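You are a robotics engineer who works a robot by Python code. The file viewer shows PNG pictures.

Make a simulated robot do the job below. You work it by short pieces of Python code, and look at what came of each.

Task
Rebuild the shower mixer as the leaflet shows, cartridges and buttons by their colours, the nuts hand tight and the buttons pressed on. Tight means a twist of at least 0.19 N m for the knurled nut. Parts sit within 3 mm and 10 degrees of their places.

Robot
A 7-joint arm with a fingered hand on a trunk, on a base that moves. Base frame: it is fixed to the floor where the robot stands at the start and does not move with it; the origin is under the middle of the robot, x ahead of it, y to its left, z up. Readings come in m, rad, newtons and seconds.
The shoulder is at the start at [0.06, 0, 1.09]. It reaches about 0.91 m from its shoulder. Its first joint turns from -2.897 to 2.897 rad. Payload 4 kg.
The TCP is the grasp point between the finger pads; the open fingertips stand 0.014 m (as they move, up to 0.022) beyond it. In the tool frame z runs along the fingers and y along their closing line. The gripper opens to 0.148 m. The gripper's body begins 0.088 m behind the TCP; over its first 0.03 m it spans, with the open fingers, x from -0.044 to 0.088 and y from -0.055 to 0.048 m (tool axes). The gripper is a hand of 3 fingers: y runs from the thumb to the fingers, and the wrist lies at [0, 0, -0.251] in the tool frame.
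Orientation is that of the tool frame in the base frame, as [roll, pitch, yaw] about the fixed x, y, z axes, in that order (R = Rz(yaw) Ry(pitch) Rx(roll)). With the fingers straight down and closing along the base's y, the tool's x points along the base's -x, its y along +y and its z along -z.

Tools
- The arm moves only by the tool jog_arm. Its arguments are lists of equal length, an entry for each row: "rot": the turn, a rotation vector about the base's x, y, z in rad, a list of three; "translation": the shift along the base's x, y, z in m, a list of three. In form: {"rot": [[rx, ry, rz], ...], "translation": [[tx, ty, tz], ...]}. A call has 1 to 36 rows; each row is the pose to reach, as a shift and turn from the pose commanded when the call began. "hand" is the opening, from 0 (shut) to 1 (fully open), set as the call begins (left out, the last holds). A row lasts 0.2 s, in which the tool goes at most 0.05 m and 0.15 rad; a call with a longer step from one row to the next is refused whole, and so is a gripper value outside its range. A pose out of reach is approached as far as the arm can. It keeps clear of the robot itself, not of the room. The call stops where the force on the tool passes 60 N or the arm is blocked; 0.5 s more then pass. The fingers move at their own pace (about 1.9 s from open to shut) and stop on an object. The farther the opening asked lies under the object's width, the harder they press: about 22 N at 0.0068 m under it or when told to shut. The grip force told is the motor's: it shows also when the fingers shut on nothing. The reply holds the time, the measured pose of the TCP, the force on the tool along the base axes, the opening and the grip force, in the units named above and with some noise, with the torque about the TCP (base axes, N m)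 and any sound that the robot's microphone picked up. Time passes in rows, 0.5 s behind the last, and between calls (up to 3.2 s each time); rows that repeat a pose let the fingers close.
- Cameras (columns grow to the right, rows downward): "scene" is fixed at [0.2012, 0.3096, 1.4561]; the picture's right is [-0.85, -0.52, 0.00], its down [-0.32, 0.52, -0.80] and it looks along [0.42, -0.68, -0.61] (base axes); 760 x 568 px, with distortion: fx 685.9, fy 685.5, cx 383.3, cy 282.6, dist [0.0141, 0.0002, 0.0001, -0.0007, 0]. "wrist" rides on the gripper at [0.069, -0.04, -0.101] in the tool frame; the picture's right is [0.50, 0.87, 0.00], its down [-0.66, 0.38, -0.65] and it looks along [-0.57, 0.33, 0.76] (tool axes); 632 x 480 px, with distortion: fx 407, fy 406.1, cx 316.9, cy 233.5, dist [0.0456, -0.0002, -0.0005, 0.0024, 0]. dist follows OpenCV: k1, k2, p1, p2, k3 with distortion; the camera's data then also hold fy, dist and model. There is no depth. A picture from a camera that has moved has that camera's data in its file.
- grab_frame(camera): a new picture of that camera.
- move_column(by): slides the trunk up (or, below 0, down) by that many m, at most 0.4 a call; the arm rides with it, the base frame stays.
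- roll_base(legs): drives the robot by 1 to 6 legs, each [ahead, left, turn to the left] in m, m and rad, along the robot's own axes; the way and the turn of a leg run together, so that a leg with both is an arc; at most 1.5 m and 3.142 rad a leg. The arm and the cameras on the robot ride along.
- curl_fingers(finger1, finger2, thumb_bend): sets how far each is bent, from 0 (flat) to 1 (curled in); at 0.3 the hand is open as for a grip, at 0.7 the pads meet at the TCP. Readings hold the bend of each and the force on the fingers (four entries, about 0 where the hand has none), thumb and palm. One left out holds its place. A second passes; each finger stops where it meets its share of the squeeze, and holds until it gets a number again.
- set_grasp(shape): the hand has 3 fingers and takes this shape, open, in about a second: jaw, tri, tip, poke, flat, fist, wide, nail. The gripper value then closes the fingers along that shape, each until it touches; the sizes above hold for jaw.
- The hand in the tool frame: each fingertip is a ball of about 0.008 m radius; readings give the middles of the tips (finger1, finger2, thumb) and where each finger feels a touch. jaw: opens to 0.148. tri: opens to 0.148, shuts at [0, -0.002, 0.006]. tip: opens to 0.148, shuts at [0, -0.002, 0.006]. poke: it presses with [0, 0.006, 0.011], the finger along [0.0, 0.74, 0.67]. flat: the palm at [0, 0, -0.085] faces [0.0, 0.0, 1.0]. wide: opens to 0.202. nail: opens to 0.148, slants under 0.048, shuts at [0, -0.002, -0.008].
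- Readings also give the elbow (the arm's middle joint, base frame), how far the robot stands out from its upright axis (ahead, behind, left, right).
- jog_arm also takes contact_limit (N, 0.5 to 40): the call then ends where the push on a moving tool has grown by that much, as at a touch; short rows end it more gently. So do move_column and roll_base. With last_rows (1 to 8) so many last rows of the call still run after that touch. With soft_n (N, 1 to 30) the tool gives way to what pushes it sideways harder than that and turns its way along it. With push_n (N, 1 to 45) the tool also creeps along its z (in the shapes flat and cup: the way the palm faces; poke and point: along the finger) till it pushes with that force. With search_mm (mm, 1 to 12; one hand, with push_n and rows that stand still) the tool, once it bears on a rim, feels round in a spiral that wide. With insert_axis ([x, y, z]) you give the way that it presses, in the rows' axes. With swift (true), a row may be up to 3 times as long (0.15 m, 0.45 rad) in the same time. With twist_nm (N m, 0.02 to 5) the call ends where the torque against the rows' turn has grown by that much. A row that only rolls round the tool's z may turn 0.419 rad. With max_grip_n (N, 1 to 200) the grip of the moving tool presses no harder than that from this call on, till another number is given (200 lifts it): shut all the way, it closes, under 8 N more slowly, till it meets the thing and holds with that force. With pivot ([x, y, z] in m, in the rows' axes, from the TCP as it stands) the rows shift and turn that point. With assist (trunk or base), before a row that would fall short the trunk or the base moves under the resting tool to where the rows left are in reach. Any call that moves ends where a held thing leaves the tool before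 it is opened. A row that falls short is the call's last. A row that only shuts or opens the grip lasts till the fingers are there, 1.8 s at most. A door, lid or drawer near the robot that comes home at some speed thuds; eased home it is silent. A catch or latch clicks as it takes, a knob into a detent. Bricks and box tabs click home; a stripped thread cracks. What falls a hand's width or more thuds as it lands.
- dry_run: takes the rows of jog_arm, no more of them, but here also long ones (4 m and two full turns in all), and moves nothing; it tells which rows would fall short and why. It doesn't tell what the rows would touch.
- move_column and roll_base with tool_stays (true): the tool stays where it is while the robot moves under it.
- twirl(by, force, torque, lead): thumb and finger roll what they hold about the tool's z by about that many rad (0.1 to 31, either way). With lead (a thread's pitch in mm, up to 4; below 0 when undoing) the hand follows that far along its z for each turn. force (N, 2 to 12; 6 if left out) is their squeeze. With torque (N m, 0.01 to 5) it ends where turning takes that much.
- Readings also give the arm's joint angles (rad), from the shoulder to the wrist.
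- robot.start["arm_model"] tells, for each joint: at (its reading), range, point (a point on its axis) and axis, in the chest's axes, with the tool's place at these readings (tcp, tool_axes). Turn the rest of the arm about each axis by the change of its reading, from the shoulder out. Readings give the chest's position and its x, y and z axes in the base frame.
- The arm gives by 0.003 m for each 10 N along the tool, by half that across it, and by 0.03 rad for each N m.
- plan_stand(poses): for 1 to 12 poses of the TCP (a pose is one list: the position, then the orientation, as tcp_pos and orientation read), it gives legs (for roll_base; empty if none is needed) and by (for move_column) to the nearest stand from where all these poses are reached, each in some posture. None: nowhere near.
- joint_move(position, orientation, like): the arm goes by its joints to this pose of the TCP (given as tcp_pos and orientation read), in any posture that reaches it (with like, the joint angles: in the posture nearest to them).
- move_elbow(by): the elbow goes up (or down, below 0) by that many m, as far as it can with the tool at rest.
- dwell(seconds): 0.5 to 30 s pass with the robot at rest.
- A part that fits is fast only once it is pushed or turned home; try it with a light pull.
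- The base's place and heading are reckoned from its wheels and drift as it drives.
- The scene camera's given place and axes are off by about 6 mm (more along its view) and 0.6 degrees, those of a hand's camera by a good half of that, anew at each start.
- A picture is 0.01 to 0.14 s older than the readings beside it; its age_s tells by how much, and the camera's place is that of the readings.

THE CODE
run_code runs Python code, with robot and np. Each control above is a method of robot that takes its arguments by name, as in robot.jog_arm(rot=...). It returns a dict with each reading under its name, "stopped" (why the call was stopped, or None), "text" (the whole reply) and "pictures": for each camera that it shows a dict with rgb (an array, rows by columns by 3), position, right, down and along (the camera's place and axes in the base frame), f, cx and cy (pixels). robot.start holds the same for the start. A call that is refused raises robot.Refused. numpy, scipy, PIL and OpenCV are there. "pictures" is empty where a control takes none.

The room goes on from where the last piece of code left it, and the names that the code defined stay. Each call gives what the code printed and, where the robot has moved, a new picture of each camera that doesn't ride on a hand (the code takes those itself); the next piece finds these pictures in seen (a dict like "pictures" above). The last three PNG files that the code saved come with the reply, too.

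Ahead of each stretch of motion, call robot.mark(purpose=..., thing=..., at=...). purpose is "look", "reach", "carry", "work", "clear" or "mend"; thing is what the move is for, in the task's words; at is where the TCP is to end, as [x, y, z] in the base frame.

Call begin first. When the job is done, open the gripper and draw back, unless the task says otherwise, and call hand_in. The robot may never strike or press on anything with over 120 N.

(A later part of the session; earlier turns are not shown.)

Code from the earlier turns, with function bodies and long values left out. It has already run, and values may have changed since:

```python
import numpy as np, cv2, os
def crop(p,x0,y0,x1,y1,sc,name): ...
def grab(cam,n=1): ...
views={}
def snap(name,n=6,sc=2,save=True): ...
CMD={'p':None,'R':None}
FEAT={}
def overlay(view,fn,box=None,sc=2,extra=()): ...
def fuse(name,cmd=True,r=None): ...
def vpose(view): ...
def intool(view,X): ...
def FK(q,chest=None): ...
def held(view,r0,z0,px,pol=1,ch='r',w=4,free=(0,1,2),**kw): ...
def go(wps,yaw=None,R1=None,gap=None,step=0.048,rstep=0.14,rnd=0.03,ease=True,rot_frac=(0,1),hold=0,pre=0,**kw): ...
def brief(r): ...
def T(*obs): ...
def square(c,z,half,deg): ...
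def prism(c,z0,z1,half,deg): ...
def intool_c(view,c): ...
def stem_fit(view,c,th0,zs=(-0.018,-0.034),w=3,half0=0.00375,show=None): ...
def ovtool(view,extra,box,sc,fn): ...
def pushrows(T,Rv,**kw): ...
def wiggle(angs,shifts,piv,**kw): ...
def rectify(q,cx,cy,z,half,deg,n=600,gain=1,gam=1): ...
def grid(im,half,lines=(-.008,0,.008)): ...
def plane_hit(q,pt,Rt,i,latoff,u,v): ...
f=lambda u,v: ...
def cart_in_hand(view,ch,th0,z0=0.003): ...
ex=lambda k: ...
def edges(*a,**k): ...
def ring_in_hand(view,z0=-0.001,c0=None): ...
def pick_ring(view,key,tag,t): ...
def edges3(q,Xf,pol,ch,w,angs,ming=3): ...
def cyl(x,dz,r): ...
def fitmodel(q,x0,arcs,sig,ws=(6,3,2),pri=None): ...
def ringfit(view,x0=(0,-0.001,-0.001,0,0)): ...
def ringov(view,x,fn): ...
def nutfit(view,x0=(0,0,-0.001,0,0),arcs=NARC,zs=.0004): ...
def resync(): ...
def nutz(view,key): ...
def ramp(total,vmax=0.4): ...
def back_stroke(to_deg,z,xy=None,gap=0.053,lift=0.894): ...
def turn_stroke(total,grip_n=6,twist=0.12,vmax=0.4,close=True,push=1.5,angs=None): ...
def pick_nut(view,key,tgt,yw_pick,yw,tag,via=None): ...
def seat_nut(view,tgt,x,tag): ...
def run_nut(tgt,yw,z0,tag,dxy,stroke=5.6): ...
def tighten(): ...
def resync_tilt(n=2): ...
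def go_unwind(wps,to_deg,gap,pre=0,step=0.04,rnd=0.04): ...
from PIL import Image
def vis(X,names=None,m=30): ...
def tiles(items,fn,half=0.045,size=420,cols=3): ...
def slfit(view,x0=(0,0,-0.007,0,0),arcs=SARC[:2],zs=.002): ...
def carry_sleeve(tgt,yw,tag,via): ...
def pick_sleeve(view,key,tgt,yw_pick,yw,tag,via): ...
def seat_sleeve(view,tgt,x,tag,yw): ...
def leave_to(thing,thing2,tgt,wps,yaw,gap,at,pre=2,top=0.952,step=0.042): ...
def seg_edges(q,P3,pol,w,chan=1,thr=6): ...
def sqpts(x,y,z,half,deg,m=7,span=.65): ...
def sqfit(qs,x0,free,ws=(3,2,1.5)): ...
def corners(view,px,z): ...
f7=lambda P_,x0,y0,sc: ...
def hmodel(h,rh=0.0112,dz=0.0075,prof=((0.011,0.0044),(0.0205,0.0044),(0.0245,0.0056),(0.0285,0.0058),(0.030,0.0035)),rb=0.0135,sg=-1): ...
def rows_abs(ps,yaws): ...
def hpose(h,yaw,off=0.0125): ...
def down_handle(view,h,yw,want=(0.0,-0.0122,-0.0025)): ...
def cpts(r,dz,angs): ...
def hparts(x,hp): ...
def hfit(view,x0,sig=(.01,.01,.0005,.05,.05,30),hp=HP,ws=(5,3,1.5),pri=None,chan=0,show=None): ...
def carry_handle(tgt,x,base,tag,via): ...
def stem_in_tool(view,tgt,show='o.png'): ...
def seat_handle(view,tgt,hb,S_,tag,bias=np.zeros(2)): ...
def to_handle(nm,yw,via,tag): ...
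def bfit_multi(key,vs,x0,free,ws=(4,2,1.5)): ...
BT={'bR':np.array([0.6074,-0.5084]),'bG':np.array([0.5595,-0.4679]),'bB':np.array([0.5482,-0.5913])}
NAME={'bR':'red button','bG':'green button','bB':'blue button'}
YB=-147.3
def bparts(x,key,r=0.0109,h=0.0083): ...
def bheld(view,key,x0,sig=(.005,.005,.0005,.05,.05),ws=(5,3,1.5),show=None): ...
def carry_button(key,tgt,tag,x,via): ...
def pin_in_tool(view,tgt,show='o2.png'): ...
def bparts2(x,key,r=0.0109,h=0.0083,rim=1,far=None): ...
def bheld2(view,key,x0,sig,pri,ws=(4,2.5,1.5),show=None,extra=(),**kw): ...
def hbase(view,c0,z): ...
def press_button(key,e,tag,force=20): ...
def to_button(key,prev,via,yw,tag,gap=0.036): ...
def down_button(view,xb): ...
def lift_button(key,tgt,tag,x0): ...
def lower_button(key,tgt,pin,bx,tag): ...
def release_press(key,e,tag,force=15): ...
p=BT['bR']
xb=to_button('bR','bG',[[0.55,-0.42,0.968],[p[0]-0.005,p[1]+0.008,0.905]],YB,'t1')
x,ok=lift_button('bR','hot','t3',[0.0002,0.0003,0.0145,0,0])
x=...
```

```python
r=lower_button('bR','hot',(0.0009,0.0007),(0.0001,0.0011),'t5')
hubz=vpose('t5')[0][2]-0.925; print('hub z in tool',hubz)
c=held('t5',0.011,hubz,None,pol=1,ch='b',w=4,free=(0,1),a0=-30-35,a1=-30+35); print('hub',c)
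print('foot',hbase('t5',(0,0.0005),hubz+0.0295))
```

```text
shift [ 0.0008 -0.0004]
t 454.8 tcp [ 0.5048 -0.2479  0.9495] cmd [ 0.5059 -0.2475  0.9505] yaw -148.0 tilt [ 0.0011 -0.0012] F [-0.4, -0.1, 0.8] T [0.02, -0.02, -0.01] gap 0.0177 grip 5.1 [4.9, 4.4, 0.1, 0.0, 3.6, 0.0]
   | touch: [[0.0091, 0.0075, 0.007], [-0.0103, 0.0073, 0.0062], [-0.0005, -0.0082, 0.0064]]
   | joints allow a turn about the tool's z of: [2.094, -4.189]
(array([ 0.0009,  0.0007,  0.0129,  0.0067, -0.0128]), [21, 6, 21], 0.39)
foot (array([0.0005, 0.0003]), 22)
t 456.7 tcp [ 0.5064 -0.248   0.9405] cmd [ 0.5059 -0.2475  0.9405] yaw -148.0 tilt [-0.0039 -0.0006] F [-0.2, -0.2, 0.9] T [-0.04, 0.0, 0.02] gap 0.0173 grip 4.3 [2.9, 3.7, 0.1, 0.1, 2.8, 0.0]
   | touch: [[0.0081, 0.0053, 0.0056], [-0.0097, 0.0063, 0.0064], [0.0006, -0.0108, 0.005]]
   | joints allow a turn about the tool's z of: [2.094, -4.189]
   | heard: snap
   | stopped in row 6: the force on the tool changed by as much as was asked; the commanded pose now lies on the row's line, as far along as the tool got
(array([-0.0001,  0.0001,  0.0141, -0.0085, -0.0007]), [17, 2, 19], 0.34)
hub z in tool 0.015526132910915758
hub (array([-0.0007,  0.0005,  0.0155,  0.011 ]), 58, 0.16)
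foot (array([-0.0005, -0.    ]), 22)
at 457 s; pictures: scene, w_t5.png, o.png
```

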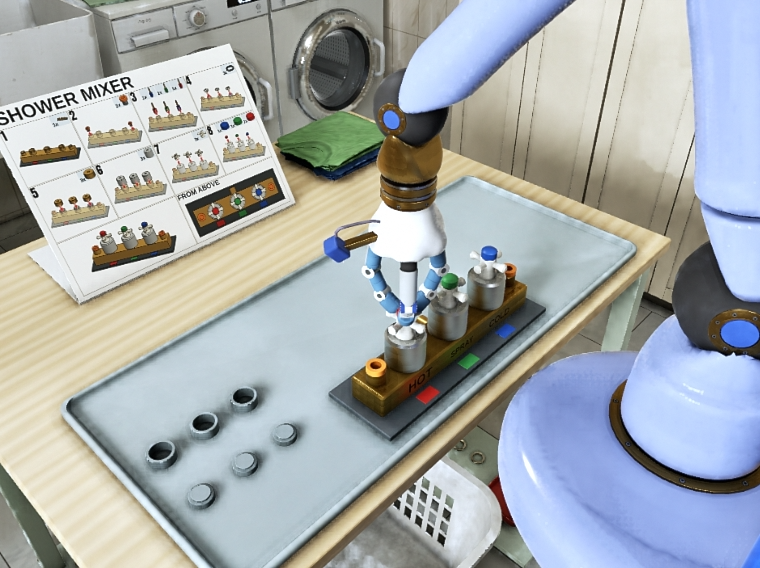

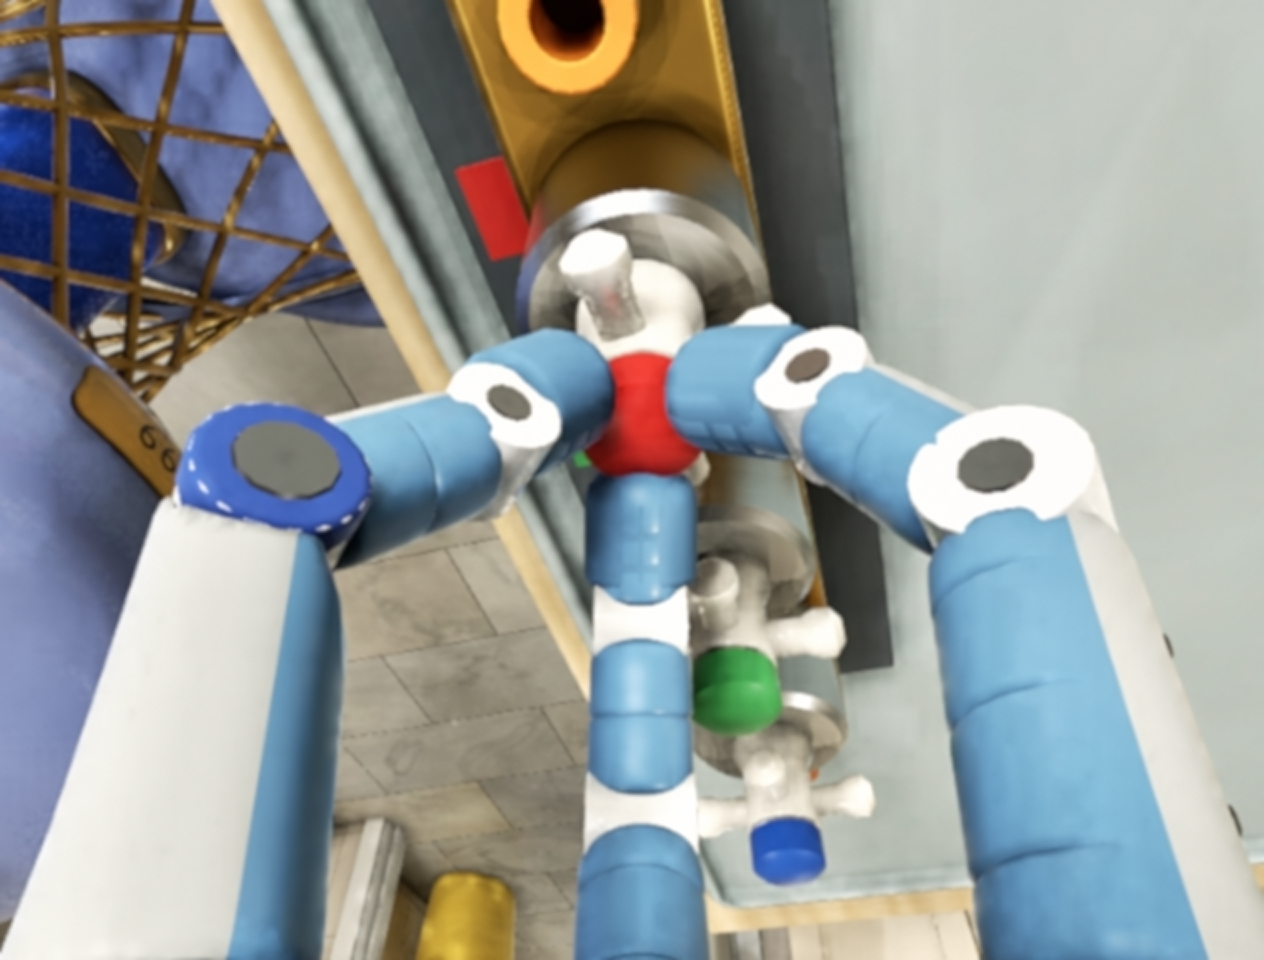

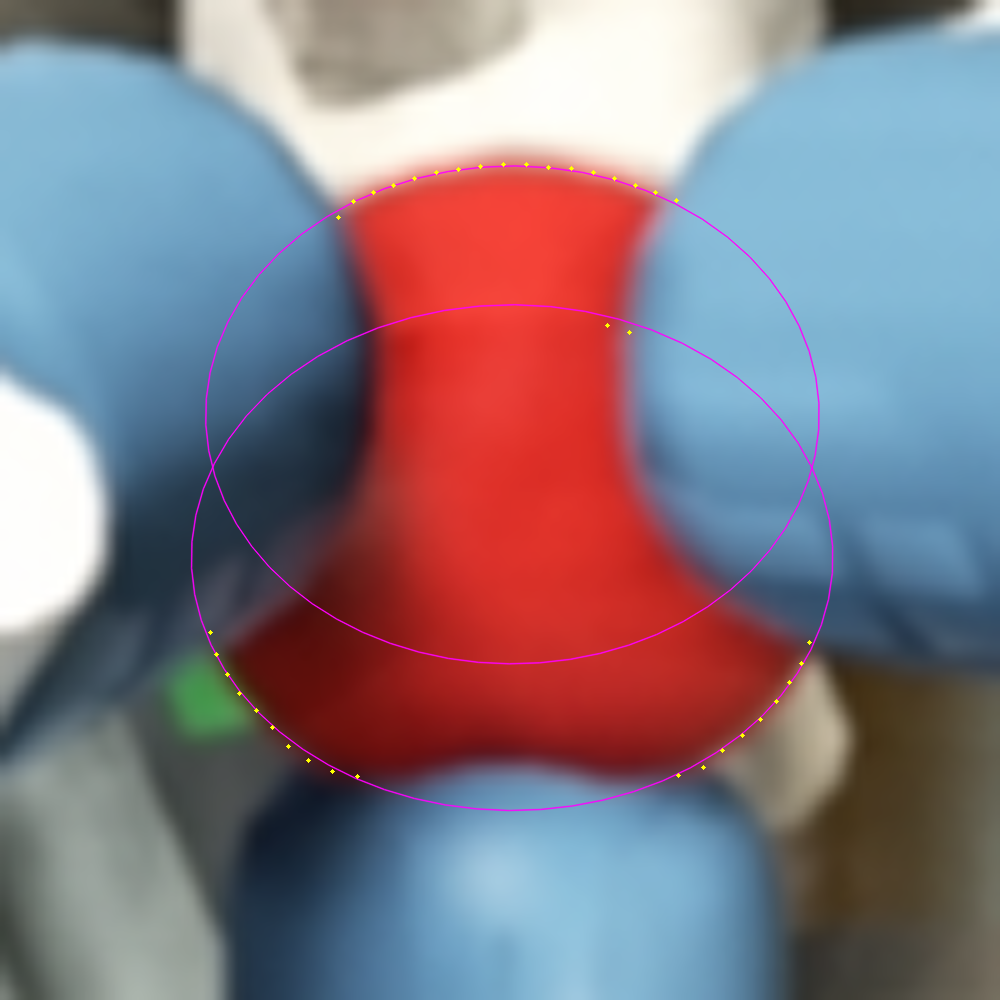

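```python
p=CMD['p'].copy()
robot.mark(purpose='work',thing='red button',at=[float(a) for a in p])
r=pushrows([[0,0,0]]*4,[[0,0,0]]*4,push_n=10,max_grip_n=12)
snap('t6',save=False)
robot.mark(purpose='clear',thing='red button',at=[0.53,-0.2,1.06])
r=go([[p[0],p[1],0.975]],gap=0.045,pre=1,step=0.02)
snap('t7'); fuse('t7')
r=go([[p[0]+0.004,p[1]+0.01,1.02],[0.53,-0.19,1.07]],gap=0.09,step=0.035)
snap('t8'); fuse('t8')
```

```text
t 457.6 tcp [ 0.5062 -0.2475  0.938 ] cmd [ 0.5059 -0.2475  0.9353] yaw -147.9 tilt [-0.0017 -0.0032] F [-0.1, 0.4, 9.1] T [-0.03, 0.03, 0.04] gap 0.0174 grip 11.8 [10.4, 11.0, 0.0, 0.1, 10.2, 0.1]
   | mean force: [-0.14, 0.0, 5.34]
   | touch: [[0.0102, 0.0046, 0.004], [-0.0098, 0.0062, 0.0038], [0.0002, -0.01, 0.0038]]
   | joints allow a turn about the tool's z of: [3.142, -4.189]
t 460.7 tcp [ 0.5053 -0.2473  0.9759] cmd [ 0.5059 -0.2475  0.975 ] yaw -147.9 tilt [-0.0019 -0.0042] F [-0.1, -0.9, 0.1] T [0.01, 0.03, 0.01] gap 0.0455 grip 0.1 [0.1, 0.0, 0.0, 0.0, 0.0, 0.1]
   | joints allow a turn about the tool's z of: [2.094, -4.014]
t 462.1 tcp [ 0.5288 -0.1903  1.0701] cmd [ 0.53 -0.19  1.07] yaw -148.0 tilt [-0.0012 -0.0025] F [0.1, -0.4, 1.3] T [0.01, 0.03, 0.01] gap 0.0889 grip 0.1 [0.1, 0.0, 0.0, 0.1, 0.0, 0.1]
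   | joints allow a turn about the tool's z of: [1.745, -4.189]
at 462 s; pictures: scene, w_t7.png, w_t8.png
```

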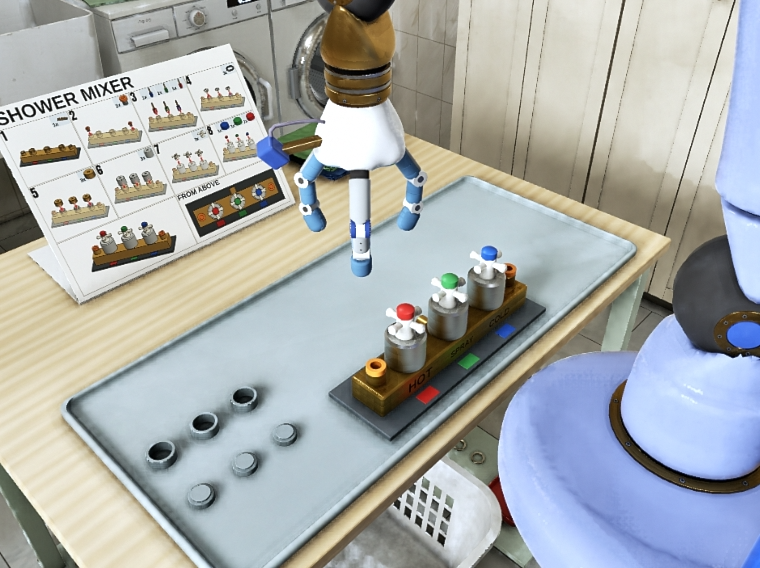

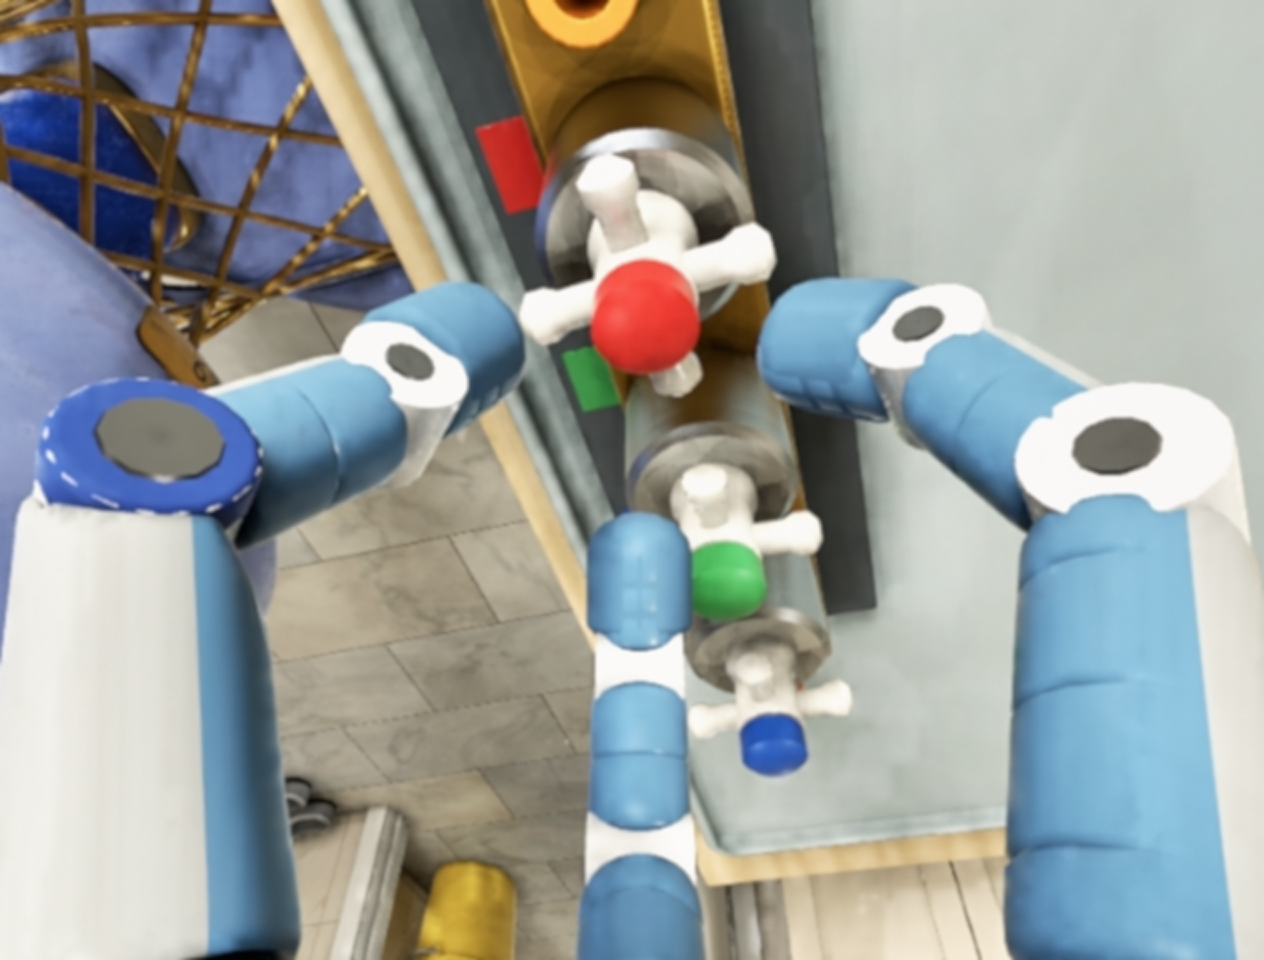

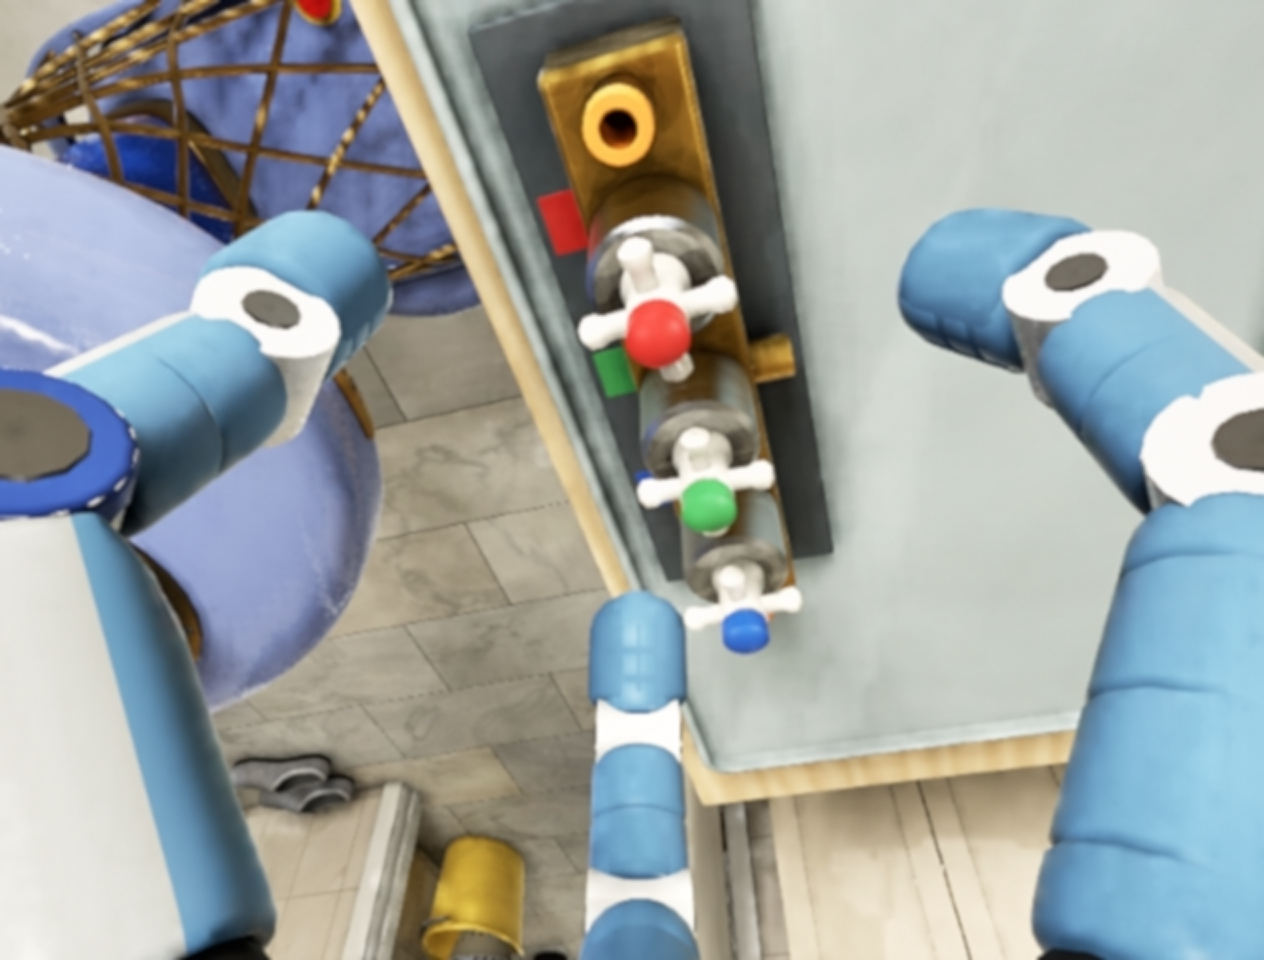

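```python
g=grab('scene',12); views['Send']=g
crop(g,320,225,560,445,5,'end.png')
ex=[]
for k in ('hot','spray','cold'):
    t=FEAT[k]; ex+=[[t[0],t[1],0.895,0.0235],[t[0],t[1],0.925,0.011],[t[0],t[1],0.9333,0.011]]
overlay('t5','o.png',(330,300,450,460),7,ex[3:])
for key,tg in (('bR','hot'),('bG','spray'),('bB','cold')):
    t=FEAT[tg]
    vs={'bR':['t7','t8','Send'],'bG':['t8','t7','t5','Send'],'bB':['t8','t7','t5','s5','Send']}[key]
    print(key,bfit_multi(key,vs,[t[0],t[1],0.925,0.0109,0.0083],(0,1,2),ws=(3,2,1.5)),t[:2])
Image.fromarray(np.hstack([views['S']['rgb'],g['rgb']])).save('cmp.png')
```

```text
bR (array([ 0.506 , -0.2482,  0.9261,  0.0109,  0.0083]), [[23, 0, 12], [23, 0, 12], [23, 15, 12]], 0.37) [ 0.5062 -0.2489]
bG (array([ 0.4879, -0.3313,  0.9261,  0.0109,  0.0083]), [[23, 6, 12], [20, 9, 8], [21, 16, 10], [22, 17, 12]], 0.5) [ 0.4875 -0.3318]
bB (array([ 0.47  , -0.4126,  0.9272,  0.0109,  0.0083]), [[23, 16, 9], [23, 19, 12], [23, 19, 12], [9, 14, 5], [23, 18, 8]], 0.52) [ 0.4688 -0.4148]
at 462 s; pictures: end.png, o.png, cmp.png
```

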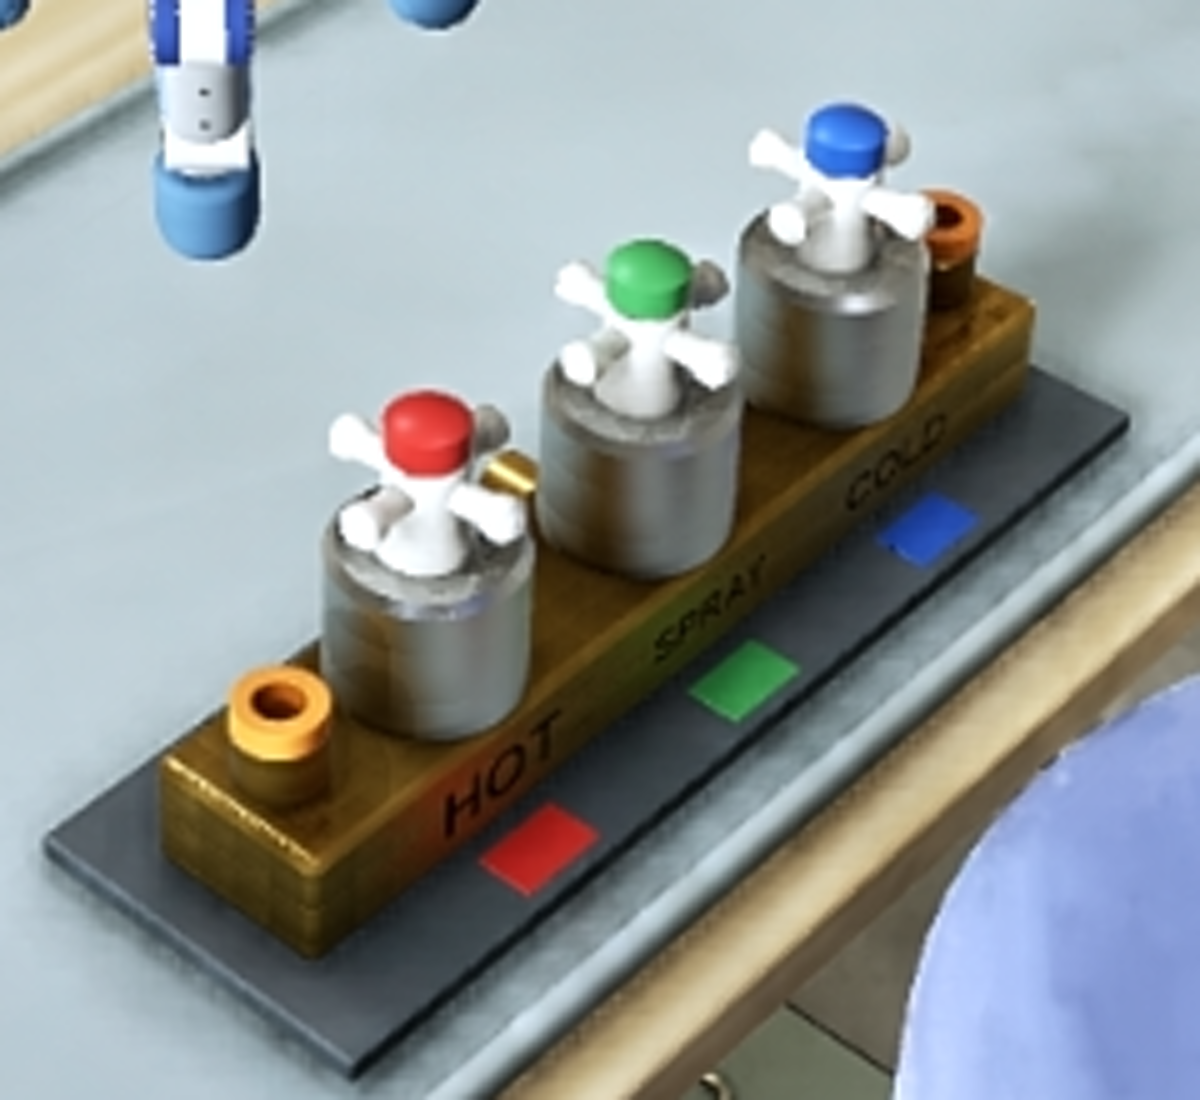

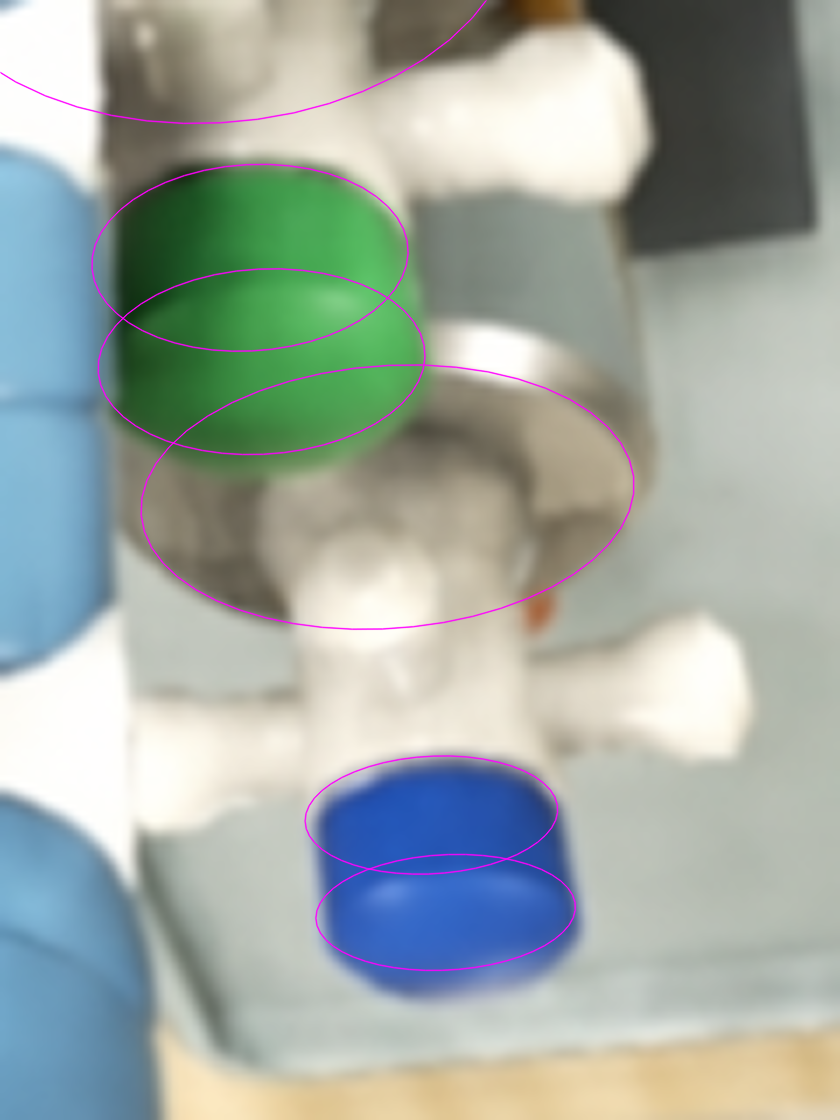

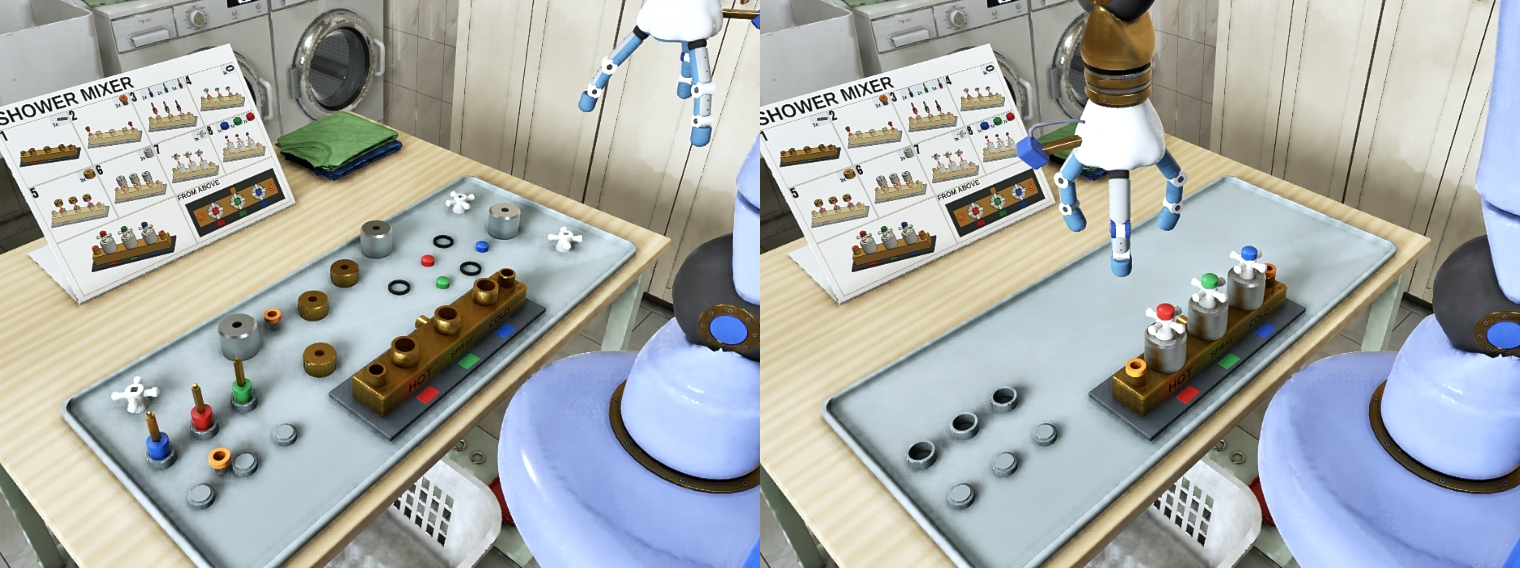

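Request:
hand_in()

```text
Handed in.
```

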